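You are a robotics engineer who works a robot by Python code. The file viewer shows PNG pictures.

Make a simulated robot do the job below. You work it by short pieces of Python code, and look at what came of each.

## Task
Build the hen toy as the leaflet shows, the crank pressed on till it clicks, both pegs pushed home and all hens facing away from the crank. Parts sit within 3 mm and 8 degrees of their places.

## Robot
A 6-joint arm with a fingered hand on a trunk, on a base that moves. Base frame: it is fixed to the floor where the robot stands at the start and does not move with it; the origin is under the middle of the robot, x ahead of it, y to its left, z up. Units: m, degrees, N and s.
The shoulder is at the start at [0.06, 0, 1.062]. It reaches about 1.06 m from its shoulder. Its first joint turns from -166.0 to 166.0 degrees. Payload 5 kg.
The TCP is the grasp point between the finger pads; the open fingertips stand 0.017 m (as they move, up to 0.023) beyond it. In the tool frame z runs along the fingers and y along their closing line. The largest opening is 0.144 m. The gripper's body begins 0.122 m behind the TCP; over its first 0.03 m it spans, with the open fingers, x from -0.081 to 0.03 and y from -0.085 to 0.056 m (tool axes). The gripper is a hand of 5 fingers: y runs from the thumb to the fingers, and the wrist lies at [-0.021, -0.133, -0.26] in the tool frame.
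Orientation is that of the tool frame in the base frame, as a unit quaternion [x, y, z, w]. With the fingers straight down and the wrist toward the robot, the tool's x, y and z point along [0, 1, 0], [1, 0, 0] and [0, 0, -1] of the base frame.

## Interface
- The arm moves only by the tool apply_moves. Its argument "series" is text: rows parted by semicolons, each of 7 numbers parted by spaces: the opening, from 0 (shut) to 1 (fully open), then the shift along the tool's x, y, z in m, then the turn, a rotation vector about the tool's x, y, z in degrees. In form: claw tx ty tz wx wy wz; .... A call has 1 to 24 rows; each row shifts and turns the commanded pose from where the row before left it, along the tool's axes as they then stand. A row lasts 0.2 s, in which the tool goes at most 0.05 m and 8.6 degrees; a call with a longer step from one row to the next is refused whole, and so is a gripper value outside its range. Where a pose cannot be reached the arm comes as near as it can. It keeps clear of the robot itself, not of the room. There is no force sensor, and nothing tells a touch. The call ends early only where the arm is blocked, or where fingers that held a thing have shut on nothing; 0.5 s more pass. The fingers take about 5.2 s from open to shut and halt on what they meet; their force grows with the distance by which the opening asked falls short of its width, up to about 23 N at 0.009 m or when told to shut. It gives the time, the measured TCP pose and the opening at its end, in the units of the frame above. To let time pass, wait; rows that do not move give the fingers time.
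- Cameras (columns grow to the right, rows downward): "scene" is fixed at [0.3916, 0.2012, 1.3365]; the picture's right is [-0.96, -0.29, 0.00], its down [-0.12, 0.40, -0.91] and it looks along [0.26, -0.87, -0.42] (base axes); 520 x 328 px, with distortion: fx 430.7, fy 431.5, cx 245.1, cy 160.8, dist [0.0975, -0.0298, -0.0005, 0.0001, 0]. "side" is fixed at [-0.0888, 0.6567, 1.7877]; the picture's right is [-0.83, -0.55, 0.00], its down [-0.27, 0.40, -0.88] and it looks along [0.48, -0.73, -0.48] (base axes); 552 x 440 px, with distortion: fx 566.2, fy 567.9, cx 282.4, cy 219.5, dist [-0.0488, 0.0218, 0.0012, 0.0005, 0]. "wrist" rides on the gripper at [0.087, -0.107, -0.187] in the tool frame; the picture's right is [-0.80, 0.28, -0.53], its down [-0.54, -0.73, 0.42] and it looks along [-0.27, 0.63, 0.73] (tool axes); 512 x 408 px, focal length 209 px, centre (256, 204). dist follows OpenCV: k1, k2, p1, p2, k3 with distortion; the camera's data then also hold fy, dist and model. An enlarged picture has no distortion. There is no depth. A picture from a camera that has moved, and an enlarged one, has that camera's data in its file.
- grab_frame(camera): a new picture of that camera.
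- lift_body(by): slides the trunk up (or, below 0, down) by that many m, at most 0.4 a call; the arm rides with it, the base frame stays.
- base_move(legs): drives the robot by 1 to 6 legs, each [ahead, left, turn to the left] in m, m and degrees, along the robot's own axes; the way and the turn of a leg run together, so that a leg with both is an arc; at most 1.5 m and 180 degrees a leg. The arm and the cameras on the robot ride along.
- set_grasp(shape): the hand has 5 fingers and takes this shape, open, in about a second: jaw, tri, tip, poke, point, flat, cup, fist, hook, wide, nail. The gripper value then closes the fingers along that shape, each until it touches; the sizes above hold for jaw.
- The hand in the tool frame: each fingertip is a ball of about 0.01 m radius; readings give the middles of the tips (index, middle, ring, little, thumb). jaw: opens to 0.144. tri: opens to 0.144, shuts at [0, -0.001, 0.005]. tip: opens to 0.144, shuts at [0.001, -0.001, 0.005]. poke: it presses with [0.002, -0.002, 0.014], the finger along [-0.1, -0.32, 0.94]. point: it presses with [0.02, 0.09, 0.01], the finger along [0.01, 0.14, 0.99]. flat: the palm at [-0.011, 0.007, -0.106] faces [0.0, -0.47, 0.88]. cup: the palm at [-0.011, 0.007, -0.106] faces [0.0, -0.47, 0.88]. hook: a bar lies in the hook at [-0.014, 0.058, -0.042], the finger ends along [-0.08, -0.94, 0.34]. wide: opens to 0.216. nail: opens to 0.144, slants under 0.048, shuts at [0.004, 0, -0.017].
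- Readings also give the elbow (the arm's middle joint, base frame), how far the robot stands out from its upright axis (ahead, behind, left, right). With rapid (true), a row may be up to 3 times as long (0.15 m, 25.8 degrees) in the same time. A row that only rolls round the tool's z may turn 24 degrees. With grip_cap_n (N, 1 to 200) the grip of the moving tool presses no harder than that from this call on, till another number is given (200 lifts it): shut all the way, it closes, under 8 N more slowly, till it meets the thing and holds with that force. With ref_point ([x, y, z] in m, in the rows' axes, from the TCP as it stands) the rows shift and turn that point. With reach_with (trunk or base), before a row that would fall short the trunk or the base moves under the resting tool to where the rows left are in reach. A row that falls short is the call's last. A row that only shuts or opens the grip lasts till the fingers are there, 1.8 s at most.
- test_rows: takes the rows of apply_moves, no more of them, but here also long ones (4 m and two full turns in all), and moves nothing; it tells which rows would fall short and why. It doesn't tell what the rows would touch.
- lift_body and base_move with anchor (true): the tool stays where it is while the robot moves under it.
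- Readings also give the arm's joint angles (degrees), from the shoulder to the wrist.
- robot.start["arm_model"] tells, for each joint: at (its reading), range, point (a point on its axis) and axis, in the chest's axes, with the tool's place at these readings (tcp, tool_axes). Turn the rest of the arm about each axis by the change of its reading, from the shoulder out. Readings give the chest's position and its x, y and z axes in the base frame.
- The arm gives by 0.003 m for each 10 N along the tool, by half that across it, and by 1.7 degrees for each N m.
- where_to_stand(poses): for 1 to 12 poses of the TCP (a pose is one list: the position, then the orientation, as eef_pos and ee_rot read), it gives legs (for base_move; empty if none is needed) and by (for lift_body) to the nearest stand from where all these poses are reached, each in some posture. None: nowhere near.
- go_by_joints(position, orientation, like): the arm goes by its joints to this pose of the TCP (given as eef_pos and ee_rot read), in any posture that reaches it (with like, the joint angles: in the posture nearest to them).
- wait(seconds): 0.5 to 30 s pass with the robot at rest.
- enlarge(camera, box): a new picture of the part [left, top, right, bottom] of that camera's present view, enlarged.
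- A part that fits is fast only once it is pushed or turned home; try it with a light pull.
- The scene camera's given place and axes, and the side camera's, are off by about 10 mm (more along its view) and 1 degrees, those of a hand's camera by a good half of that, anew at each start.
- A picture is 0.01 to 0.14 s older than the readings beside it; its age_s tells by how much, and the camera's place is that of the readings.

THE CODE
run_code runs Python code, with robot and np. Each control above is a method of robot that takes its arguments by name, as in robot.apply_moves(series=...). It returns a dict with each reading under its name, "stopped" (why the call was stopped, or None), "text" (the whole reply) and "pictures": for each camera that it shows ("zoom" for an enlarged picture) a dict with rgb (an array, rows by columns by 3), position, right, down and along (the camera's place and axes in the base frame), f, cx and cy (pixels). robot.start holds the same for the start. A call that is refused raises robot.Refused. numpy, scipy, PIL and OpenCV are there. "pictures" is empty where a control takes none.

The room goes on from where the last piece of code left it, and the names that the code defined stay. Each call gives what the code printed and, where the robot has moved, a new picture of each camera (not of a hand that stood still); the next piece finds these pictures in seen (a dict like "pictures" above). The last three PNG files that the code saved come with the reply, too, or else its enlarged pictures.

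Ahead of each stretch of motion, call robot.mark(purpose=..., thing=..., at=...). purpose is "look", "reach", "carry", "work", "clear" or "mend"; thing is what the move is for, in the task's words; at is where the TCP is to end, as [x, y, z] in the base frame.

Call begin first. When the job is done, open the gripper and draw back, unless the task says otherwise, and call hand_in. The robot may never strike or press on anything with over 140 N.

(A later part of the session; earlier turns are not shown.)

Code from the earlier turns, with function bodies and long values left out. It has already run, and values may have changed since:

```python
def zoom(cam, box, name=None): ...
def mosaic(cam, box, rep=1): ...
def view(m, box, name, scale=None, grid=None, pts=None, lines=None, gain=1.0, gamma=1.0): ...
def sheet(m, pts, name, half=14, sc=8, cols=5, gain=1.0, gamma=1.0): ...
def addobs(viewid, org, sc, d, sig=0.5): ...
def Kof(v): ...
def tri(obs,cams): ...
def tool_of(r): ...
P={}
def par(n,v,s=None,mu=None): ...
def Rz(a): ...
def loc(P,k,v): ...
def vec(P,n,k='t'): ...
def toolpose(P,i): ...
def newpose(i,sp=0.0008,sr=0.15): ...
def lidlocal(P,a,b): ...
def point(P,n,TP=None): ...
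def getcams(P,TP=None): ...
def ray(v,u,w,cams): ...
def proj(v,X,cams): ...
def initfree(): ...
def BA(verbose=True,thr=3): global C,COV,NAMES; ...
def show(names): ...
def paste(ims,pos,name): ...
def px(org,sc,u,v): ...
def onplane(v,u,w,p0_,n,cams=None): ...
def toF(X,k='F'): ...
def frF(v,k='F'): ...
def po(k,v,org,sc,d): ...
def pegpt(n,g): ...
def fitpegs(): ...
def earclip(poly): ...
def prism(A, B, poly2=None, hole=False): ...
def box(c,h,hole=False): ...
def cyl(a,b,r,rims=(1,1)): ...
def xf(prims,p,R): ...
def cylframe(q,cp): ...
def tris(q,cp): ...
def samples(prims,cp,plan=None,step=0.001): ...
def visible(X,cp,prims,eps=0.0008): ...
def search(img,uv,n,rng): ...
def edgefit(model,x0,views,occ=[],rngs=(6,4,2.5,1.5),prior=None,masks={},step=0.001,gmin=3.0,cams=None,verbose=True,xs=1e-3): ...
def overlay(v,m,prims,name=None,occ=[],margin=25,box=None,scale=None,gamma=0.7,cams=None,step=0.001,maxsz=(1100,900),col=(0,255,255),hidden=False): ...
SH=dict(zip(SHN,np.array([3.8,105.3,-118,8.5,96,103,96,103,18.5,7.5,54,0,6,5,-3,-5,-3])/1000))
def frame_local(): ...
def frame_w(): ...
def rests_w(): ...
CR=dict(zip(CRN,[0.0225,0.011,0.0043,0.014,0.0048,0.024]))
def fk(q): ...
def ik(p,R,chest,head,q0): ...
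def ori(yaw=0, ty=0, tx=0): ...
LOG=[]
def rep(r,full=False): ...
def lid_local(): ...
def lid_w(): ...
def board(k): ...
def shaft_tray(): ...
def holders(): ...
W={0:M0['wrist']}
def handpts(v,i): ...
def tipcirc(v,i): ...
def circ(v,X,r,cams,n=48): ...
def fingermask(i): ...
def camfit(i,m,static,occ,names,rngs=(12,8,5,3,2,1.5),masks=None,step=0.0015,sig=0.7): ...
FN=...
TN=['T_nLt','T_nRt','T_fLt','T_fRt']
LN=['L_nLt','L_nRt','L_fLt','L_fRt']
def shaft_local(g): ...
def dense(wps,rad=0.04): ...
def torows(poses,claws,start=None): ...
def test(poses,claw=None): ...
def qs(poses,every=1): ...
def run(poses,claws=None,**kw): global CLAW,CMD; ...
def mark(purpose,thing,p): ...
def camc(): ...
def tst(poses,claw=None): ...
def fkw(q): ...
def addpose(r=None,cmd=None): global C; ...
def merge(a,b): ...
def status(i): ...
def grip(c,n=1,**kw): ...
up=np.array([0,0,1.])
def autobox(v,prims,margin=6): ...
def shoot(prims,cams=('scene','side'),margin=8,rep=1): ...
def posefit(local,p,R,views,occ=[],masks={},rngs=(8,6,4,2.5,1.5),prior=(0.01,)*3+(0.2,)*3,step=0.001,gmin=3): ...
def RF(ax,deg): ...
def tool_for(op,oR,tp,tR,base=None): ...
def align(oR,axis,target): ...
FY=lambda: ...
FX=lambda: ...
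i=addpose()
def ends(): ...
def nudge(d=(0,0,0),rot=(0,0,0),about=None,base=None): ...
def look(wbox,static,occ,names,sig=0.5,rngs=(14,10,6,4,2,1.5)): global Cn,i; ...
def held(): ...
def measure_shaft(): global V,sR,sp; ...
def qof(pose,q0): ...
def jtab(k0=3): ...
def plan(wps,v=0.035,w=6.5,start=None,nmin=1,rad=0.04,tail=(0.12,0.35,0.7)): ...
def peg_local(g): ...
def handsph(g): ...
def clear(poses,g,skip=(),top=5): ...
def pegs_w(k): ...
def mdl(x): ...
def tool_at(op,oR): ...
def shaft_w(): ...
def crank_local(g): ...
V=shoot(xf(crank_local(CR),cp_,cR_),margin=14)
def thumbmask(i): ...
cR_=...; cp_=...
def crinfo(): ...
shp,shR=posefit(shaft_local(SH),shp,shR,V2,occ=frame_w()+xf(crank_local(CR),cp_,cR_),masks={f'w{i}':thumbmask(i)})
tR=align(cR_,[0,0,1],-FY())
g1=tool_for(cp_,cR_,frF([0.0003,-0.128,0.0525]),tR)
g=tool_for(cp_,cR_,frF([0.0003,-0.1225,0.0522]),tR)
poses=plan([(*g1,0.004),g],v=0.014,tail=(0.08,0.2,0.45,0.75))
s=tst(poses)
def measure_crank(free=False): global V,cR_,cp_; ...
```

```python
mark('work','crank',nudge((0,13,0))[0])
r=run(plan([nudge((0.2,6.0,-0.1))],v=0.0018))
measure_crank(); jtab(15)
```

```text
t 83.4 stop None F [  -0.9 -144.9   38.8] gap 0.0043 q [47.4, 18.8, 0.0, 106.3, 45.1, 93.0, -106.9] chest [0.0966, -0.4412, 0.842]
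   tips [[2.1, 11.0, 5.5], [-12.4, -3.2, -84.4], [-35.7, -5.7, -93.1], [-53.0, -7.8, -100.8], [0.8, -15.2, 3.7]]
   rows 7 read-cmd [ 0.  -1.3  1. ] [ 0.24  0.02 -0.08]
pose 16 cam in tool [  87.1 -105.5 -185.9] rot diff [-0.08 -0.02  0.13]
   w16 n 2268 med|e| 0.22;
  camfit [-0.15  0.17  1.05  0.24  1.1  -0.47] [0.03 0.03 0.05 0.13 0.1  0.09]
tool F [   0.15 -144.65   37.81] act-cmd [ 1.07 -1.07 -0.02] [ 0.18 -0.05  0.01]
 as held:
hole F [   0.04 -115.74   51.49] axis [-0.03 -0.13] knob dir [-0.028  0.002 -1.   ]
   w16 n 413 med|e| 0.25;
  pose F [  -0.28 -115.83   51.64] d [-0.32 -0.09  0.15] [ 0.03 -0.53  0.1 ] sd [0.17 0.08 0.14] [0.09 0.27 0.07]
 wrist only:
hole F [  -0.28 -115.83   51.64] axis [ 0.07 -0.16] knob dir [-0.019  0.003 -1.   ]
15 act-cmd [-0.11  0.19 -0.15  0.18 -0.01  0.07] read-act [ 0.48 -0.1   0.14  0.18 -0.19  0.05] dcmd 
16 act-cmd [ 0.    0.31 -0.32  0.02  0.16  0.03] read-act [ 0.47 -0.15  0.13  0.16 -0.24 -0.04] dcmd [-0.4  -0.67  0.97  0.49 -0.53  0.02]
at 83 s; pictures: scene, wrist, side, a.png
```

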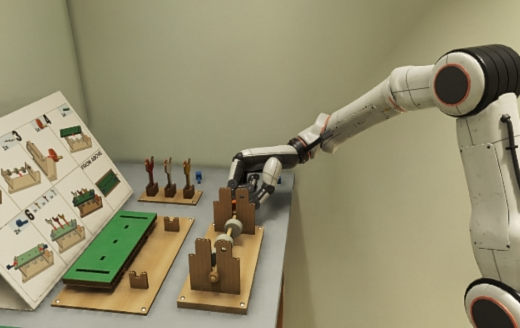

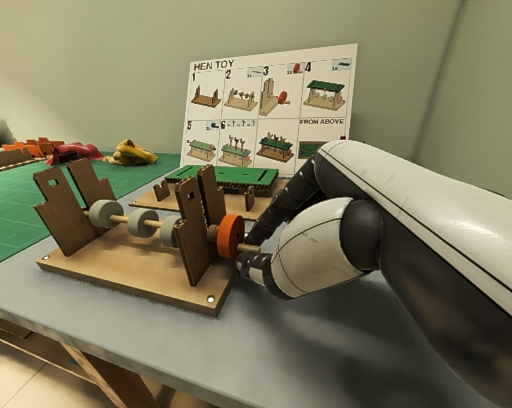

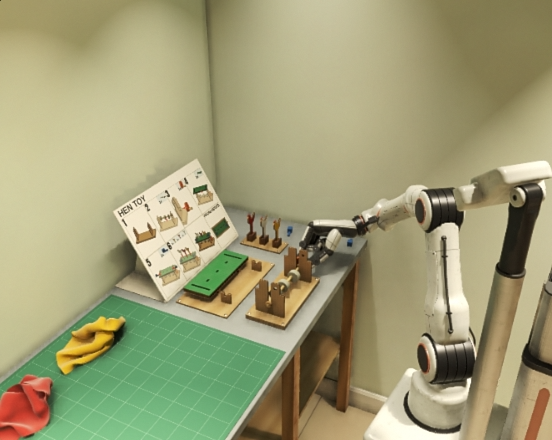

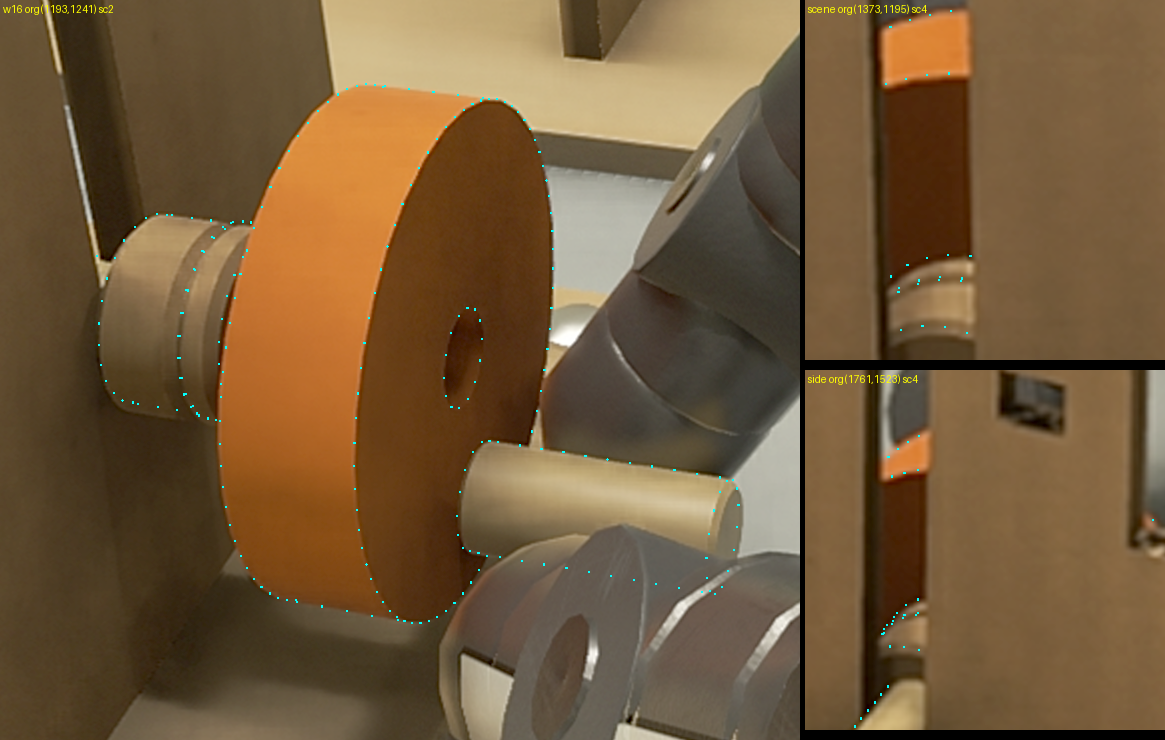

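```python
r=run(plan([nudge((0.2,6.0,0))],v=0.0018))
measure_crank()
def measure_shaft2():
    global shp,shR
    V2={'scene':mosaic('scene',[180,235,266,289]),f'w{i}':W[i]}
    shp,shR=posefit(shaft_local(SH),shp,shR,V2,occ=frame_w()+xf(crank_local(CR),cp_,cR_),masks={f'w{i}':thumbmask(i)})
    print('crank in shaft frame',shR.T@(cp_-shp)*1000)
measure_shaft2()
```

```text
t 84.9 stop None F [   0.4 -138.5   38.5] gap 0.0059 q [47.0, 18.1, 0.0, 107.3, 45.7, 92.5, -106.7] chest [0.0966, -0.4412, 0.842]
   tips [[2.1, 11.0, 5.5], [-12.4, -3.2, -84.4], [-35.7, -5.7, -93.1], [-53.0, -7.8, -100.8], [-0.2, -14.3, 4.3]]
   rows 7 read-cmd [ 1.2 -1.   0.7] [ 0.24  0.02 -0.08]
pose 17 cam in tool [  87.5 -108.3 -186.8] rot diff [-0.05 -0.05  0.1 ]
   w17 n 2282 med|e| 0.23;
  camfit [-0.78 -0.14  0.52  0.19  0.68 -0.52] [0.03 0.03 0.05 0.13 0.1  0.09]
tool F [   0.68 -138.19   38.01] act-cmd [ 1.39 -0.6   0.18] [ 0.2  -0.04 -0.  ]
 as held:
hole F [   0.57 -109.28   51.7 ] axis [-0.05 -0.15] knob dir [-0.028  0.003 -1.   ]
   w17 n 409 med|e| 0.26;
  pose F [  -1.45 -109.84   51.63] d [-2.02 -0.57 -0.07] [-0.73 -1.44  2.52] sd [0.17 0.08 0.15] [0.09 0.27 0.07]
 wrist only:
hole F [  -1.45 -109.84   51.63] axis [2.47 0.61] knob dir [-0.003 -0.011 -1.   ]
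   scene n 239 med|e| 0.65;   w17 n 509 med|e| 0.44;
  pose F [ 0.    0.58 51.49] d [-0.5   0.67  0.02] [ 0.19 -7.79  0.1 ] sd [0.04 0.05 0.03] [0.03 0.38 0.04]
crank in shaft frame [  -1.5769 -110.4243    0.4154]
at 85 s; pictures: scene, wrist, side, a.png
```

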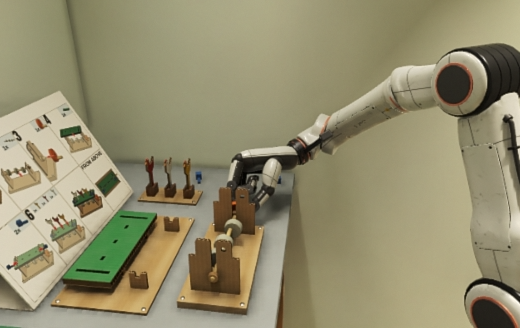

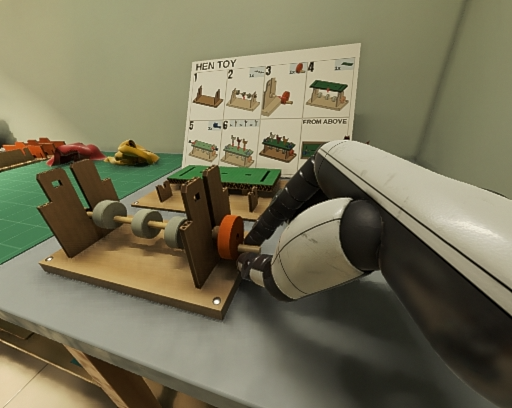

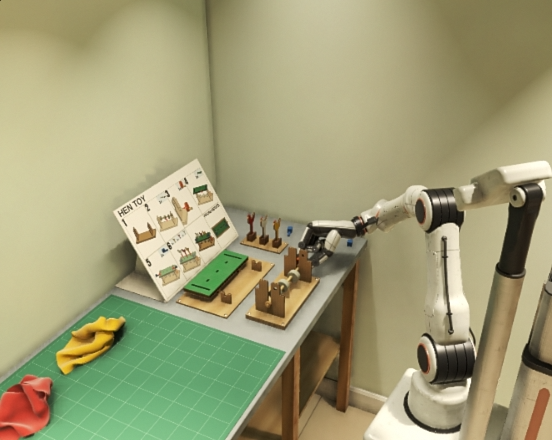

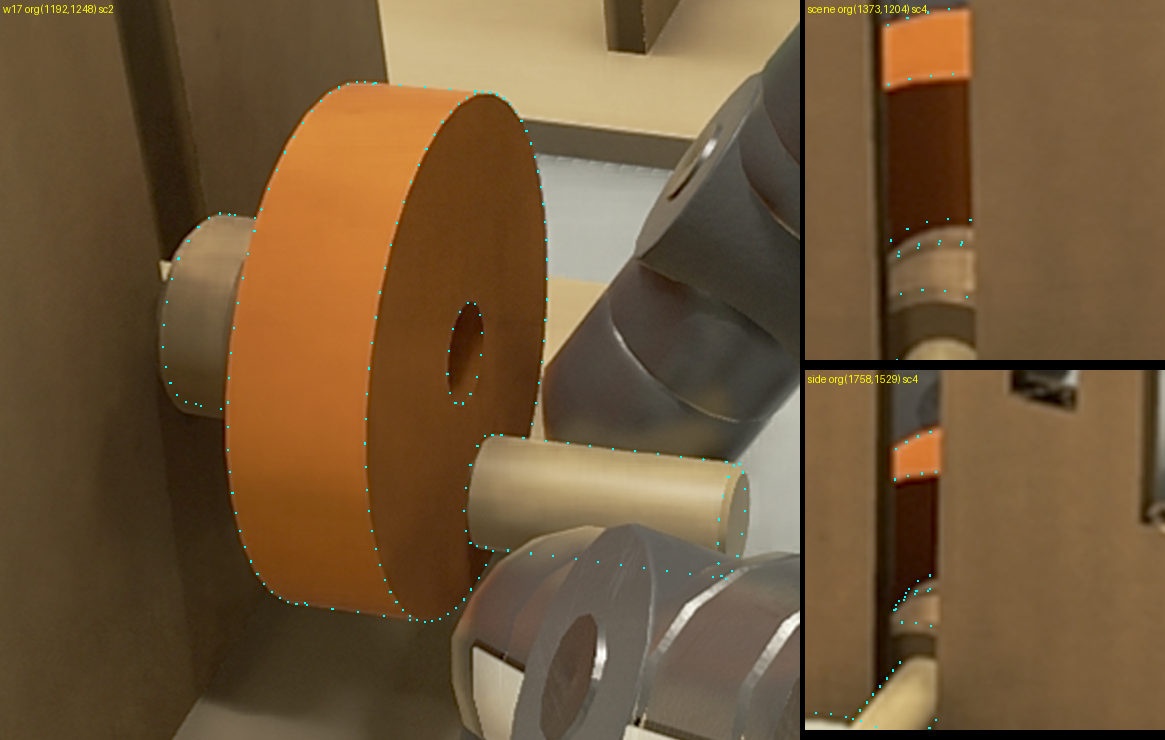

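```python
r=run(plan([nudge((0.5,4.0,0))],v=0.0015))
measure_crank(free=True); measure_shaft2()
```

```text
t 86.6 stop None F [   0.2 -134.9   37.3] gap 0.0048 q [46.8, 17.6, 0.0, 108.0, 45.9, 92.2, -106.8] chest [0.0958, -0.4407, 0.8425]
   tips [[2.1, 11.0, 5.5], [-12.4, -3.2, -84.4], [-35.7, -5.7, -93.1], [-53.0, -7.8, -100.8], [-0.1, -14.5, 4.2]]
   rows 6 read-cmd [ 0.4 -1.3 -0.5] [ 0.15 -0.01 -0.2 ]
pose 18 cam in tool [  88.8 -107.2 -189.3] rot diff [-0.08 -0.03  0.08]
   w18 n 2287 med|e| 0.21;
  camfit [-0.26  0.63  1.02 -0.43  0.82 -1.69] [0.03 0.03 0.04 0.13 0.1  0.09]
tool F [  -0.23 -135.29   37.8 ] act-cmd [-0.02 -1.7  -0.03] [ 0.13 -0.07 -0.07]
   w18 n 419 med|e| 0.3;
  pose F [  -0.96 -107.56   51.94] d [0.49 2.29 0.31] [ 0.95 -0.02 -2.33] sd [0.18 0.08 0.15] [0.1  0.28 0.07]
 wrist only:
hole F [  -0.96 -107.56   51.94] axis [ 0.14 -0.34] knob dir [-0.003  0.006 -1.   ]
   scene n 239 med|e| 0.65;   w18 n 517 med|e| 0.4;
  pose F [-0.44  0.89 51.7 ] d [-0.44  0.3   0.21] [0.08 0.03 0.21] sd [0.04 0.05 0.03] [0.03 0.38 0.04]
crank in shaft frame [  -1.0772 -108.4367    0.7093]
at 87 s; pictures: scene, wrist, side, a.png
```

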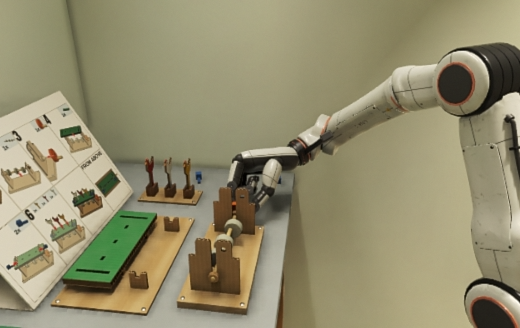

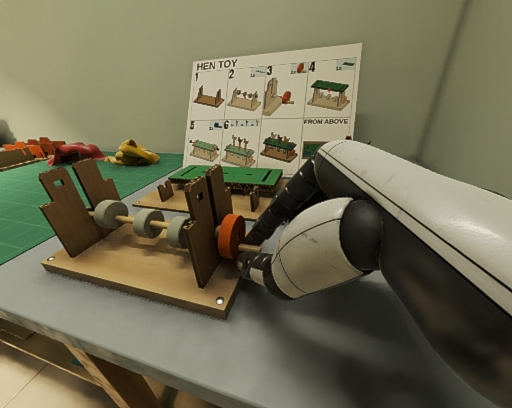

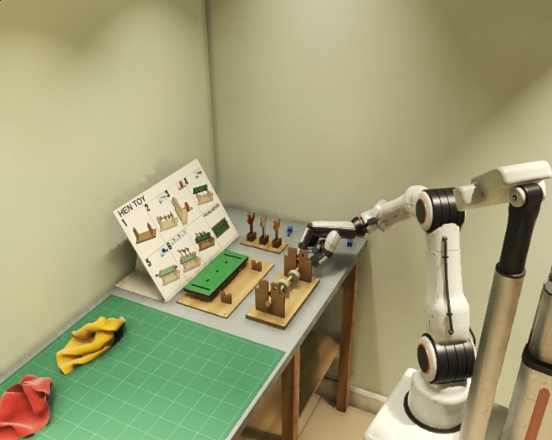

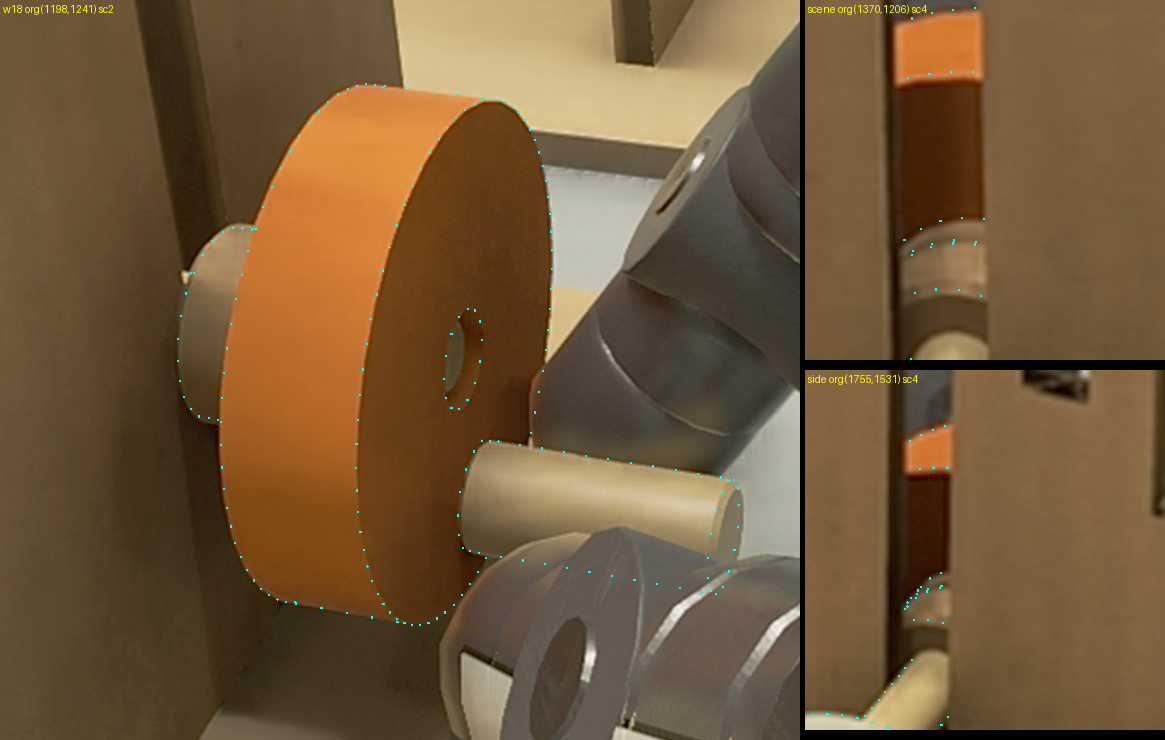

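```python
a=plan([nudge((0.2,1.5,0))],v=0.0015); b=plan([nudge((0.2,-5.3,0))],v=0.002,start=a[-1])
r=run(a+b)
measure_crank(free=True); measure_shaft2()
```

```text
t 88.9 stop None F [  -0.5 -138.9   37.1] gap 0.0045 q [47.0, 18.2, 0.0, 107.2, 45.6, 92.5, -106.8] chest [0.0957, -0.4402, 0.8425]
   tips [[2.1, 11.0, 5.5], [-12.4, -3.2, -84.4], [-35.7, -5.7, -93.1], [-53.0, -7.8, -100.8], [0.2, -15.3, 3.6]]
   rows 11 read-cmd [-0.5 -0.  -0.7] [ 0.31 -0.06 -0.1 ]
pose 19 cam in tool [  87.5 -107.1 -186.8] rot diff [-0.21  0.02  0.01]
   w19 n 2288 med|e| 0.22;
  camfit [-1.13 -0.29 -0.4   0.09  0.28 -2.1 ] [0.03 0.03 0.05 0.13 0.1  0.09]
tool F [   0.44 -138.33   37.57] act-cmd [ 0.45  0.56 -0.26] [ 0.2  -0.05  0.03]
   w19 n 400 med|e| 0.24;
  pose F [  -0.15 -109.5    51.79] d [ 0.82 -1.94 -0.14] [-0.26  0.83  0.15] sd [0.17 0.08 0.15] [0.09 0.28 0.07]
 wrist only:
hole F [  -0.15 -109.5    51.79] axis [ 0.29 -0.08] knob dir [-0.017  0.001 -1.   ]
   scene n 236 med|e| 0.34;   w19 n 438 med|e| 0.46;
  pose F [-0.4  -0.52 51.73] d [ 0.04 -1.41  0.03] [-0.6   0.39 -0.52] sd [0.04 0.05 0.03] [0.03 0.38 0.03]
crank in shaft frame [   0.7996 -108.9707   -0.4258]
at 89 s; pictures: scene, wrist, side, a.png
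```

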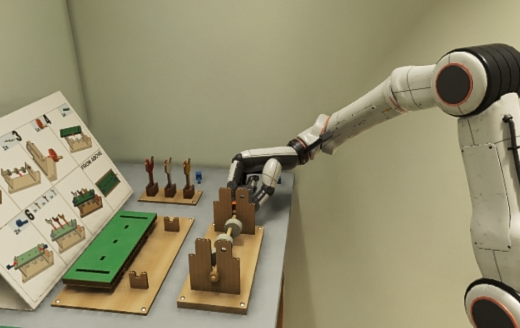

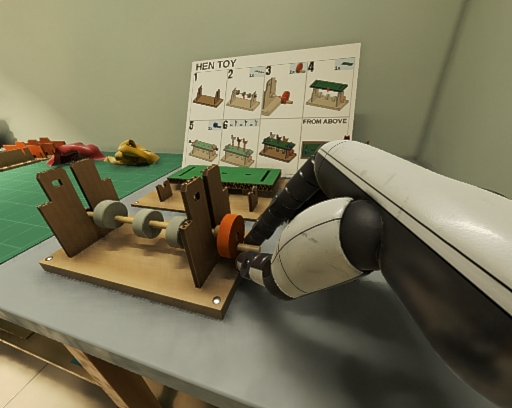

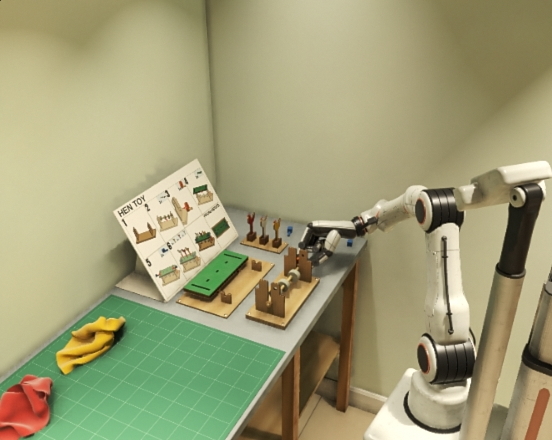

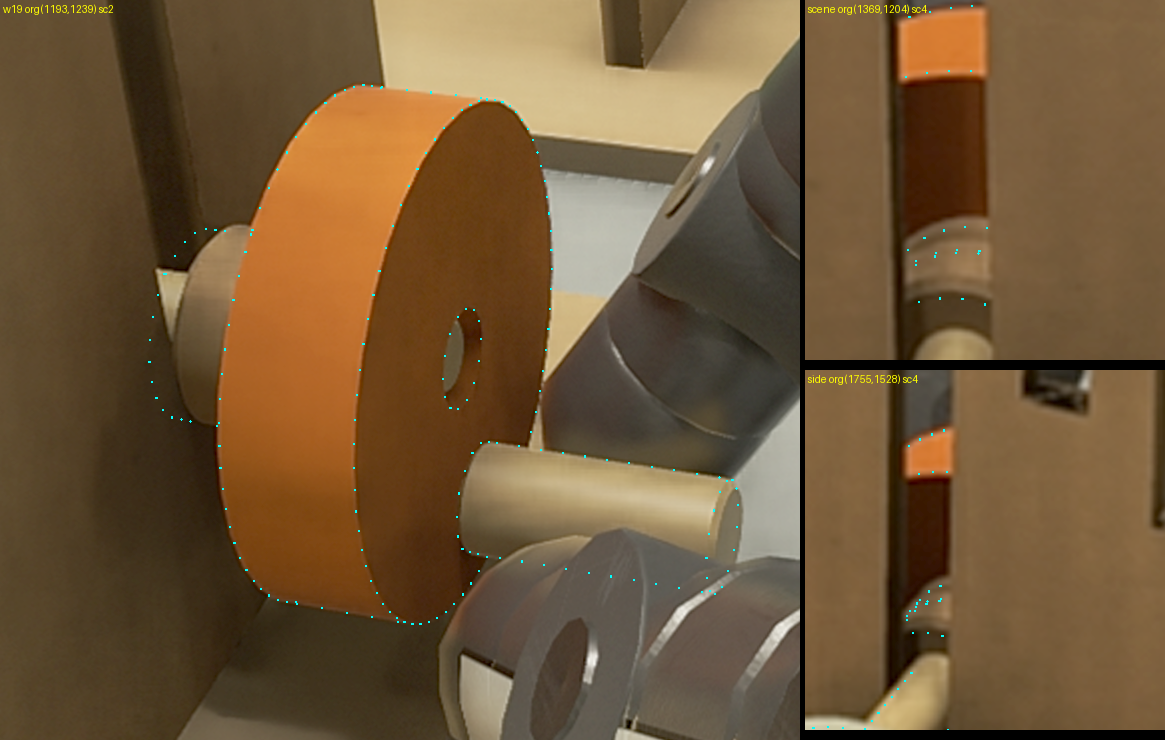

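```python
r=run(plan([nudge((0,-2.0,0))],v=0.0015))
shp,shR=frF([0,-0.001,0.0515]),align(shR,[0,1,0],FY())
measure_crank(free=True); measure_shaft2()
```

```text
t 90.3 stop None F [   0.2 -141.3   38.3] gap 0.0041 q [47.2, 18.4, 0.0, 106.8, 45.4, 92.7, -106.8] chest [0.0958, -0.4405, 0.8425]
   tips [[2.1, 11.0, 5.5], [-12.4, -3.2, -84.4], [-35.7, -5.7, -93.1], [-53.0, -7.8, -100.8], [-0.3, -13.6, 3.3]]
   rows 4 read-cmd [ 0.2 -0.5  0.5] [ 0.31 -0.06 -0.1 ]
pose 20 cam in tool [  88.4 -107.5 -187.1] rot diff [-0.1   0.03  0.05]
   w20 n 2260 med|e| 0.22;
  camfit [-0.75  0.43  0.43  1.69  0.41 -1.21] [0.03 0.03 0.05 0.13 0.1  0.09]
tool F [   0.45 -141.46   38.16] act-cmd [ 0.46 -0.57  0.33] [ 0.16 -0.05 -0.  ]
   w20 n 428 med|e| 0.26;
  pose F [  -0.91 -112.55   52.29] d [-0.77 -3.05  0.49] [-0.81 -0.73  1.13] sd [0.18 0.09 0.15] [0.09 0.28 0.07]
 wrist only:
hole F [  -0.91 -112.55   52.29] axis [1.41 0.74] knob dir [-0.004 -0.013 -1.   ]
   scene n 238 med|e| 0.64;   w20 n 548 med|e| 0.46;
  pose F [-0.38  0.89 51.5 ] d [-0.38  1.89 -0.  ] [ 0.23 -0.98  0.29] sd [0.03 0.05 0.03] [0.03 0.36 0.03]
crank in shaft frame [  -1.2105 -113.4339    1.1341]
at 90 s; pictures: scene, wrist, side, a.png
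```

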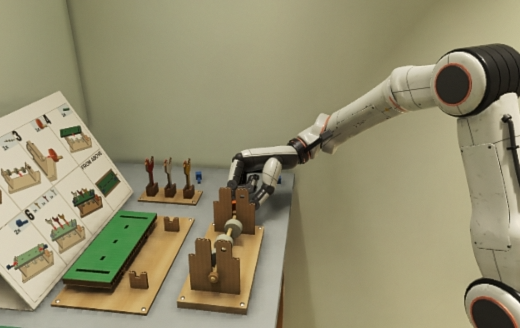

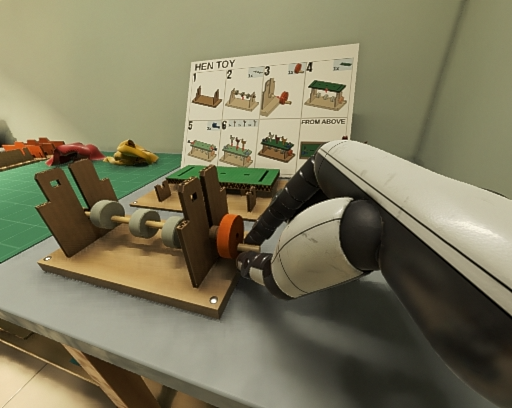

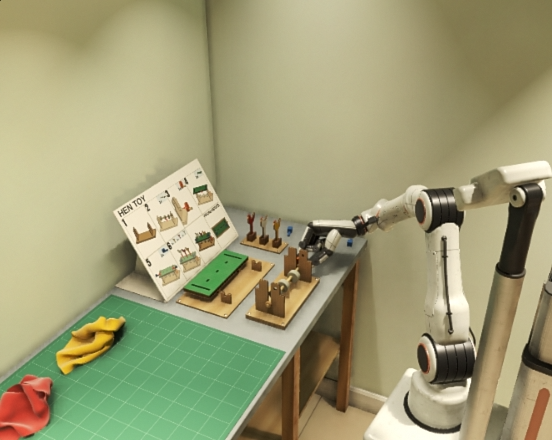

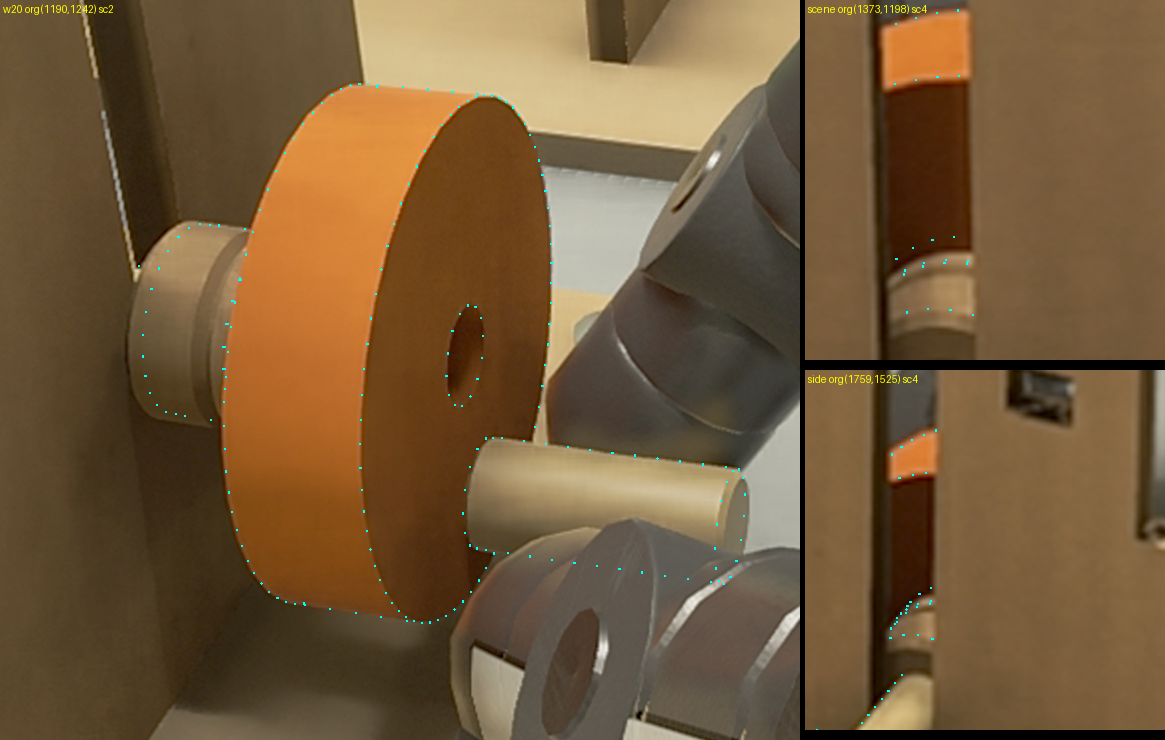

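```python
g=nudge((0.2,-7.5,-0.4)); mark('mend','crank',g[0])
r=run(plan([g],v=0.003))
p,R=toolpose(P,i); inh=(R.T@(cp_+Rz(P['Fa'])@[0.00032,0.00009,-0.00015]-p),R.T@cR_)
measure_crank(); measure_shaft2(); print('stub end',toF(shp+shR@[0,SH['yf'],0])*1000)
```

```text
t 91.7 stop None F [   1.2 -148.8   36.4] gap 0.0051 q [47.6, 19.4, 0.0, 105.5, 44.9, 93.3, -106.8] chest [0.0958, -0.4404, 0.8425]
   tips [[2.1, 11.0, 5.5], [-12.4, -3.2, -84.4], [-35.7, -5.7, -93.1], [-53.0, -7.8, -100.8], [-0.7, -15.1, 3.9]]
   rows 6 read-cmd [ 1.  -0.5 -1. ] [ 0.31 -0.06 -0.1 ]
pose 21 cam in tool [  87.1 -107.7 -188.7] rot diff [-0.19  0.05  0.1 ]
   w21 n 2293 med|e| 0.23;
  camfit [-0.54 -0.53 -0.52  0.57  0.17 -1.21] [0.03 0.03 0.05 0.13 0.1  0.1 ]
tool F [   1.07 -148.87   37.32] act-cmd [ 0.89 -0.48 -0.11] [ 0.19 -0.03  0.02]
 as held:
hole F [   0.02 -119.88   51.31] axis [1.43 0.72] knob dir [-0.005 -0.013 -1.   ]
   w21 n 434 med|e| 0.21;
  pose F [  -0.53 -120.08   51.61] d [-0.55 -0.21  0.3 ] [ 0.38 -1.14 -0.29] sd [0.16 0.08 0.14] [0.08 0.25 0.06]
 wrist only:
hole F [  -0.53 -120.08   51.61] axis [1.14 0.37] knob dir [ 0.015 -0.006 -1.   ]
   scene n 221 med|e| 0.64;   w21 n 586 med|e| 0.46;
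  pose F [-0.38  0.92 51.49] d [-0.    0.03 -0.01] [0.06 0.13 0.08] sd [0.03 0.05 0.03] [0.03 0.35 0.03]
crank in shaft frame [  -0.9923 -121.0012    0.6446]
stub end [   0.3908 -118.0731   50.8926]
at 92 s; pictures: scene, wrist, side, a.png
```

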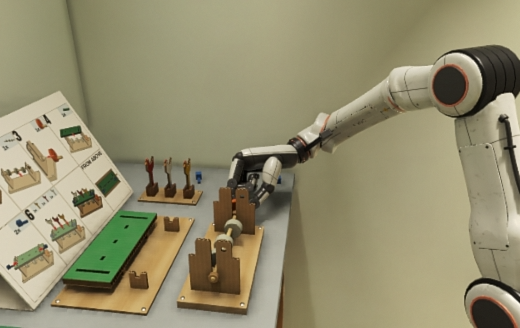

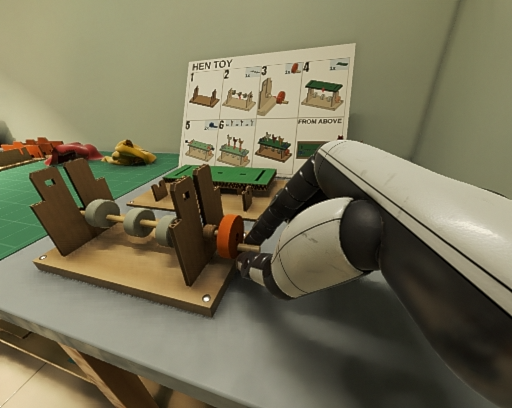

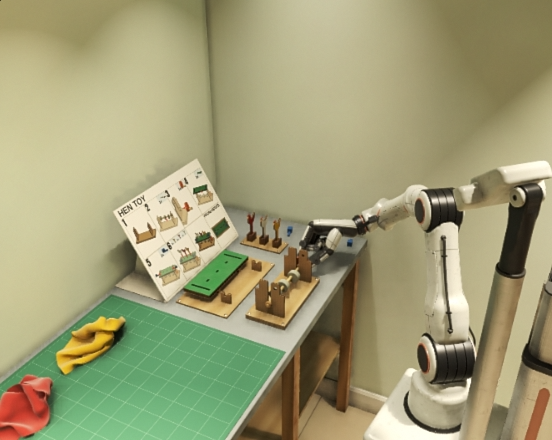

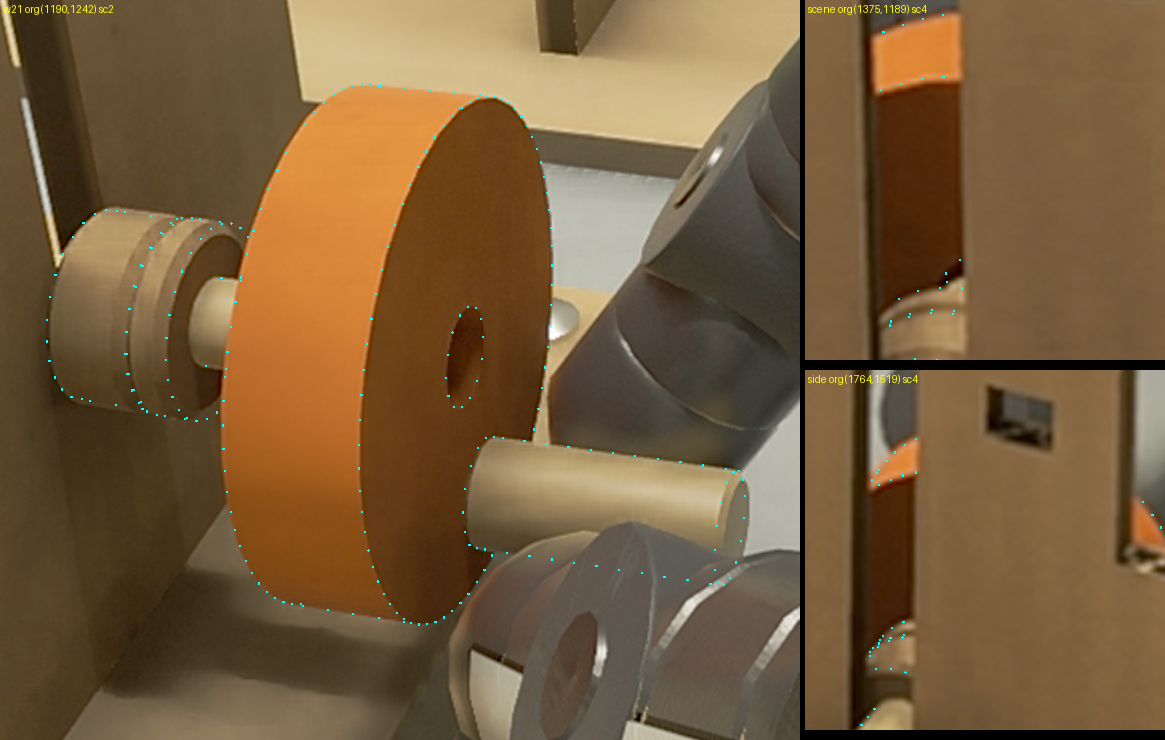

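```python
p,R=toolpose(P,i); inh=(R.T@(cp_+Rz(P['Fa'])@[0.00032,0.00009,-0.00015]-p),R.T@cR_)
mark('work','crank',nudge((0,14,0))[0])
r=run(plan([nudge((0.3,1.5,0),(0,0,-0.2),cp_),nudge((0.3,8,0),(0.3,0,-1.0),cp_)],v=0.002,rad=0.001))
measure_crank(); measure_shaft2()
```

```text
t 93.3 stop None F [   0.2 -141.2   36.9] gap 0.0049 q [47.2, 17.9, 0.0, 107.7, 46.5, 91.6, -106.3] chest [0.0957, -0.4404, 0.8425]
   tips [[2.1, 11.0, 5.5], [-12.4, -3.2, -84.4], [-35.7, -5.7, -93.1], [-53.0, -7.8, -100.8], [-0.7, -15.1, 3.9]]
   rows 7 read-cmd [ 0.2 -0.9 -0.4] [-0.09  0.09 -0.13]
pose 22 cam in tool [  88.4 -107.4 -186.6] rot diff [-0.07  0.01  0.07]
   w22 n 2285 med|e| 0.22;
  camfit [-1.03  0.68  0.69 -1.95  0.8  -0.84] [0.03 0.03 0.05 0.13 0.1  0.09]
tool F [   0.9  -140.96   36.76] act-cmd [ 0.91 -0.64 -0.53] [-0.03  0.04 -0.04]
 as held:
hole F [   0.18 -112.09   50.94] axis [0.07 0.29] knob dir [ 0.014 -0.005 -1.   ]
   w22 n 429 med|e| 0.35;
  pose F [  -0.69 -112.43   51.53] d [-0.86 -0.34  0.59] [ 0.14 -0.37  0.05] sd [0.23 0.1  0.17] [0.08 0.29 0.07]
 wrist only:
hole F [  -0.69 -112.43   51.53] axis [0.12 0.14] knob dir [ 0.02  -0.002 -1.   ]
   scene n 243 med|e| 0.66;   w22 n 548 med|e| 0.41;
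  pose F [ 0.1   0.51 51.51] d [ 0.49 -0.41  0.02] [-0.05  3.41 -0.16] sd [0.04 0.05 0.03] [0.03 0.36 0.04]
crank in shaft frame [  -1.2408 -112.9444    0.3359]
at 93 s; pictures: scene, wrist, side, a.png
```

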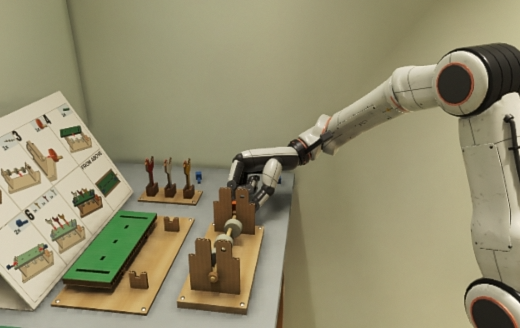

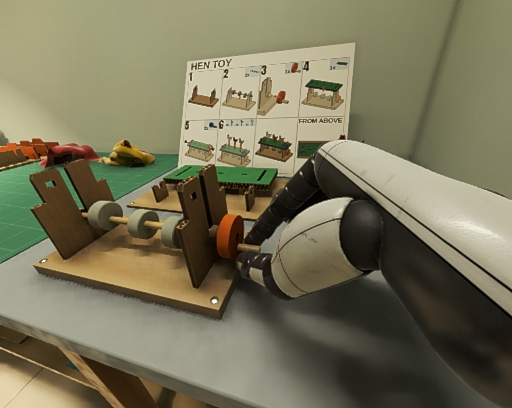

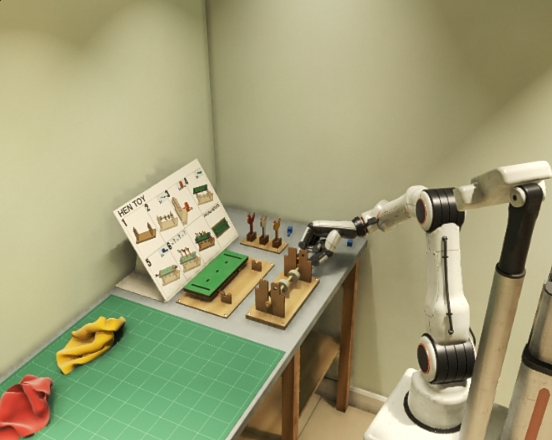

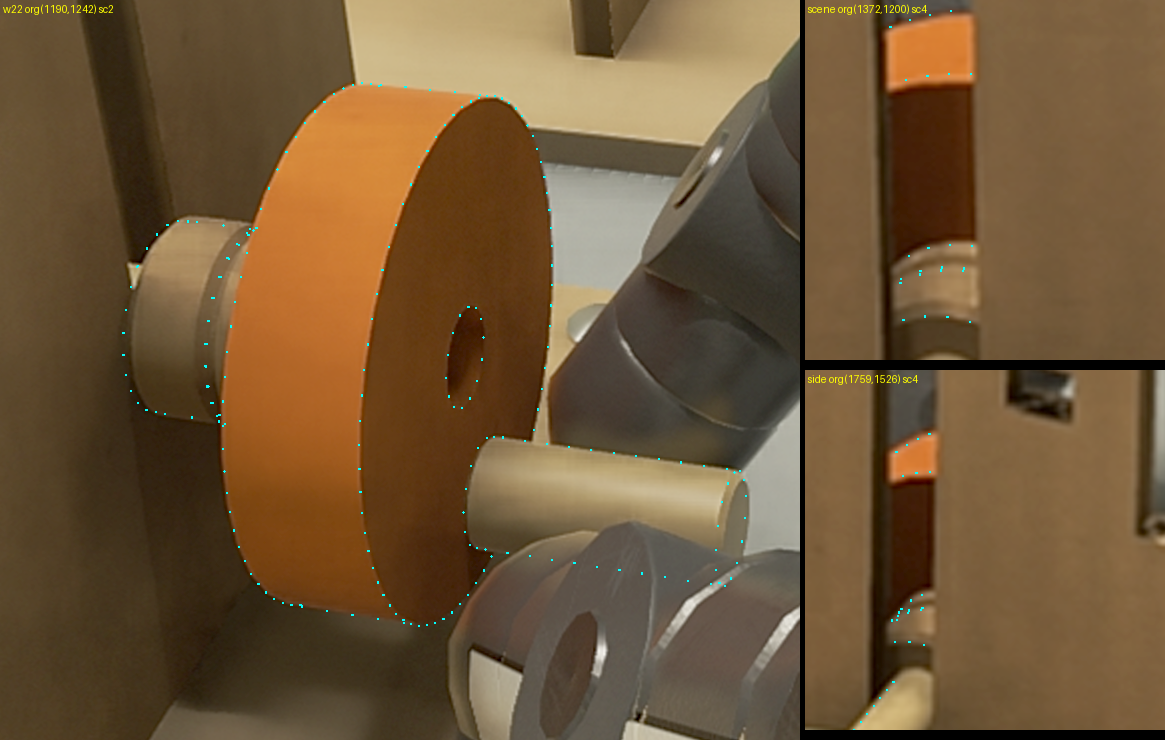

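```python
r=run(plan([nudge((0.6,10.0,0.3))],v=0.002))
cp_=frF([-0.0005,-0.1075,0.0517])
measure_crank(free=True); measure_shaft2()
```

```text
t 95.2 stop None F [   1.2 -134.4   36.2] gap 0.0046 q [46.8, 16.8, 0.0, 109.1, 47.1, 90.8, -106.3] chest [0.0959, -0.4409, 0.8425]
   tips [[2.1, 11.0, 5.5], [-12.4, -3.2, -84.4], [-35.7, -5.7, -93.1], [-53.0, -7.8, -100.8], [-1.2, -12.0, 3.9]]
   rows 8 read-cmd [ 0.6 -4.1 -1.4] [-0.14  0.08 -0.32]
pose 23 cam in tool [  89.1 -108.4 -187.2] rot diff [ 0.01 -0.04  0.05]
   w23 n 2255 med|e| 0.22;
  camfit [-0.23  0.99 -0.38 -0.58  0.5  -2.  ] [0.03 0.03 0.05 0.13 0.1  0.09]
tool F [   0.42 -134.24   37.28] act-cmd [-0.17 -3.92 -0.3 ] [-0.11  0.02 -0.18]
   w23 n 396 med|e| 0.31;
  pose F [  -0.4  -107.54   51.97] d [ 0.1  -0.04  0.27] [0.9  0.25 0.18] sd [0.17 0.08 0.15] [0.1  0.29 0.08]
 wrist only:
hole F [  -0.4  -107.54   51.97] axis [ 0.3  -0.75] knob dir [ 0.016  0.013 -1.   ]
   scene n 239 med|e| 0.59;   w23 n 533 med|e| 0.49;
  pose F [-0.1   0.93 52.34] d [-0.2   0.41  0.83] [0.41 2.42 0.22] sd [0.04 0.05 0.03] [0.03 0.39 0.04]
crank in shaft frame [  -1.2072 -108.4598    0.6946]
at 95 s; pictures: scene, wrist, side, a.png
```

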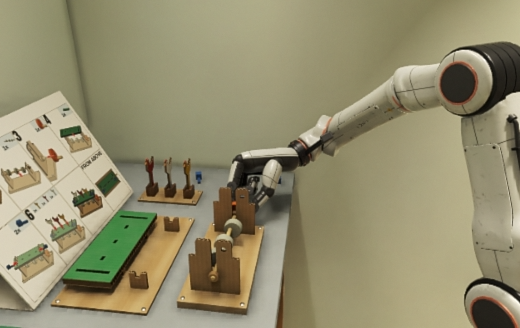

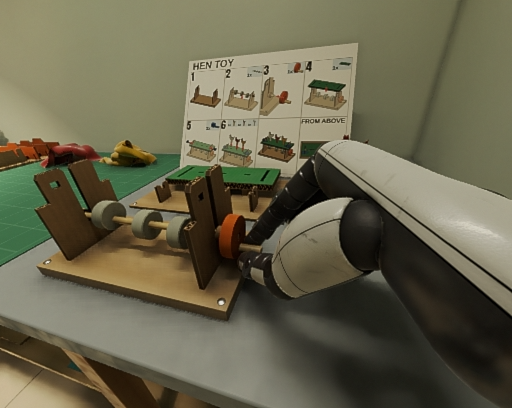

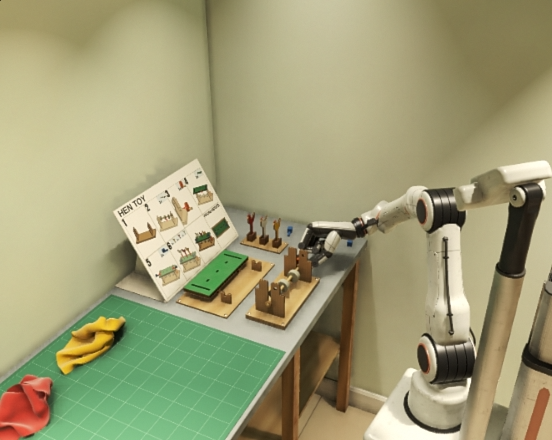

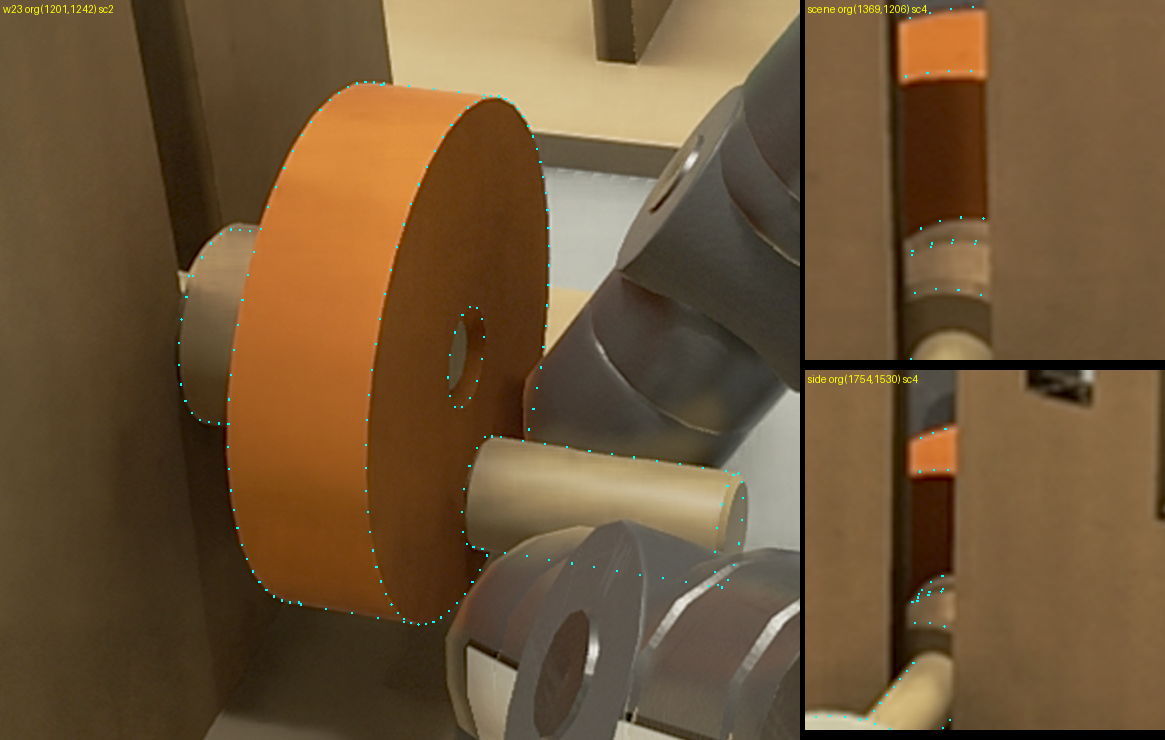

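```python
r=run(plan([nudge((0.3,3.5,0.7))],v=0.0015))
measure_crank(free=True); measure_shaft2()
```

```text
t 96.5 stop None F [   0.4 -132.3   37. ] gap 0.0045 q [46.6, 16.5, 0.0, 109.4, 47.4, 90.5, -106.2] chest [0.0959, -0.4419, 0.843]
   tips [[2.1, 11.0, 5.5], [-12.4, -3.2, -84.4], [-35.7, -5.7, -93.1], [-53.0, -7.8, -100.8], [-2.1, -13.1, 3.9]]
   rows 6 read-cmd [-0.5 -5.5 -1.3] [-0.15  0.12 -0.4 ]
pose 24 cam in tool [  87.2 -107.9 -187.1] rot diff [-0.13 -0.11 -0.03]
   w24 n 2226 med|e| 0.21;
  camfit [-0.88  1.03 -0.2  -0.24  0.77 -2.01] [0.03 0.03 0.04 0.13 0.1  0.09]
tool F [   0.76 -133.11   37.35] act-cmd [-0.14 -6.28 -0.94] [-0.22  0.03 -0.3 ]
   w24 n 399 med|e| 0.3;
  pose F [  -0.42 -107.58   52.01] d [-0.02 -0.03  0.04] [ 0.45 -0.2   0.03] sd [0.17 0.08 0.15] [0.1  0.28 0.07]
 wrist only:
hole F [  -0.42 -107.58   52.01] axis [ 0.34 -1.2 ] knob dir [ 0.019  0.021 -1.   ]
   scene n 247 med|e| 0.63;   w24 n 527 med|e| 0.43;
  pose F [-0.08  0.99 53.18] d [0.03 0.06 0.85] [ 0.48 -0.1   0.06] sd [0.04 0.06 0.03] [0.03 0.38 0.04]
crank in shaft frame [  -1.371  -108.5584    0.7616]
at 97 s; pictures: scene, wrist, side, a.png
```

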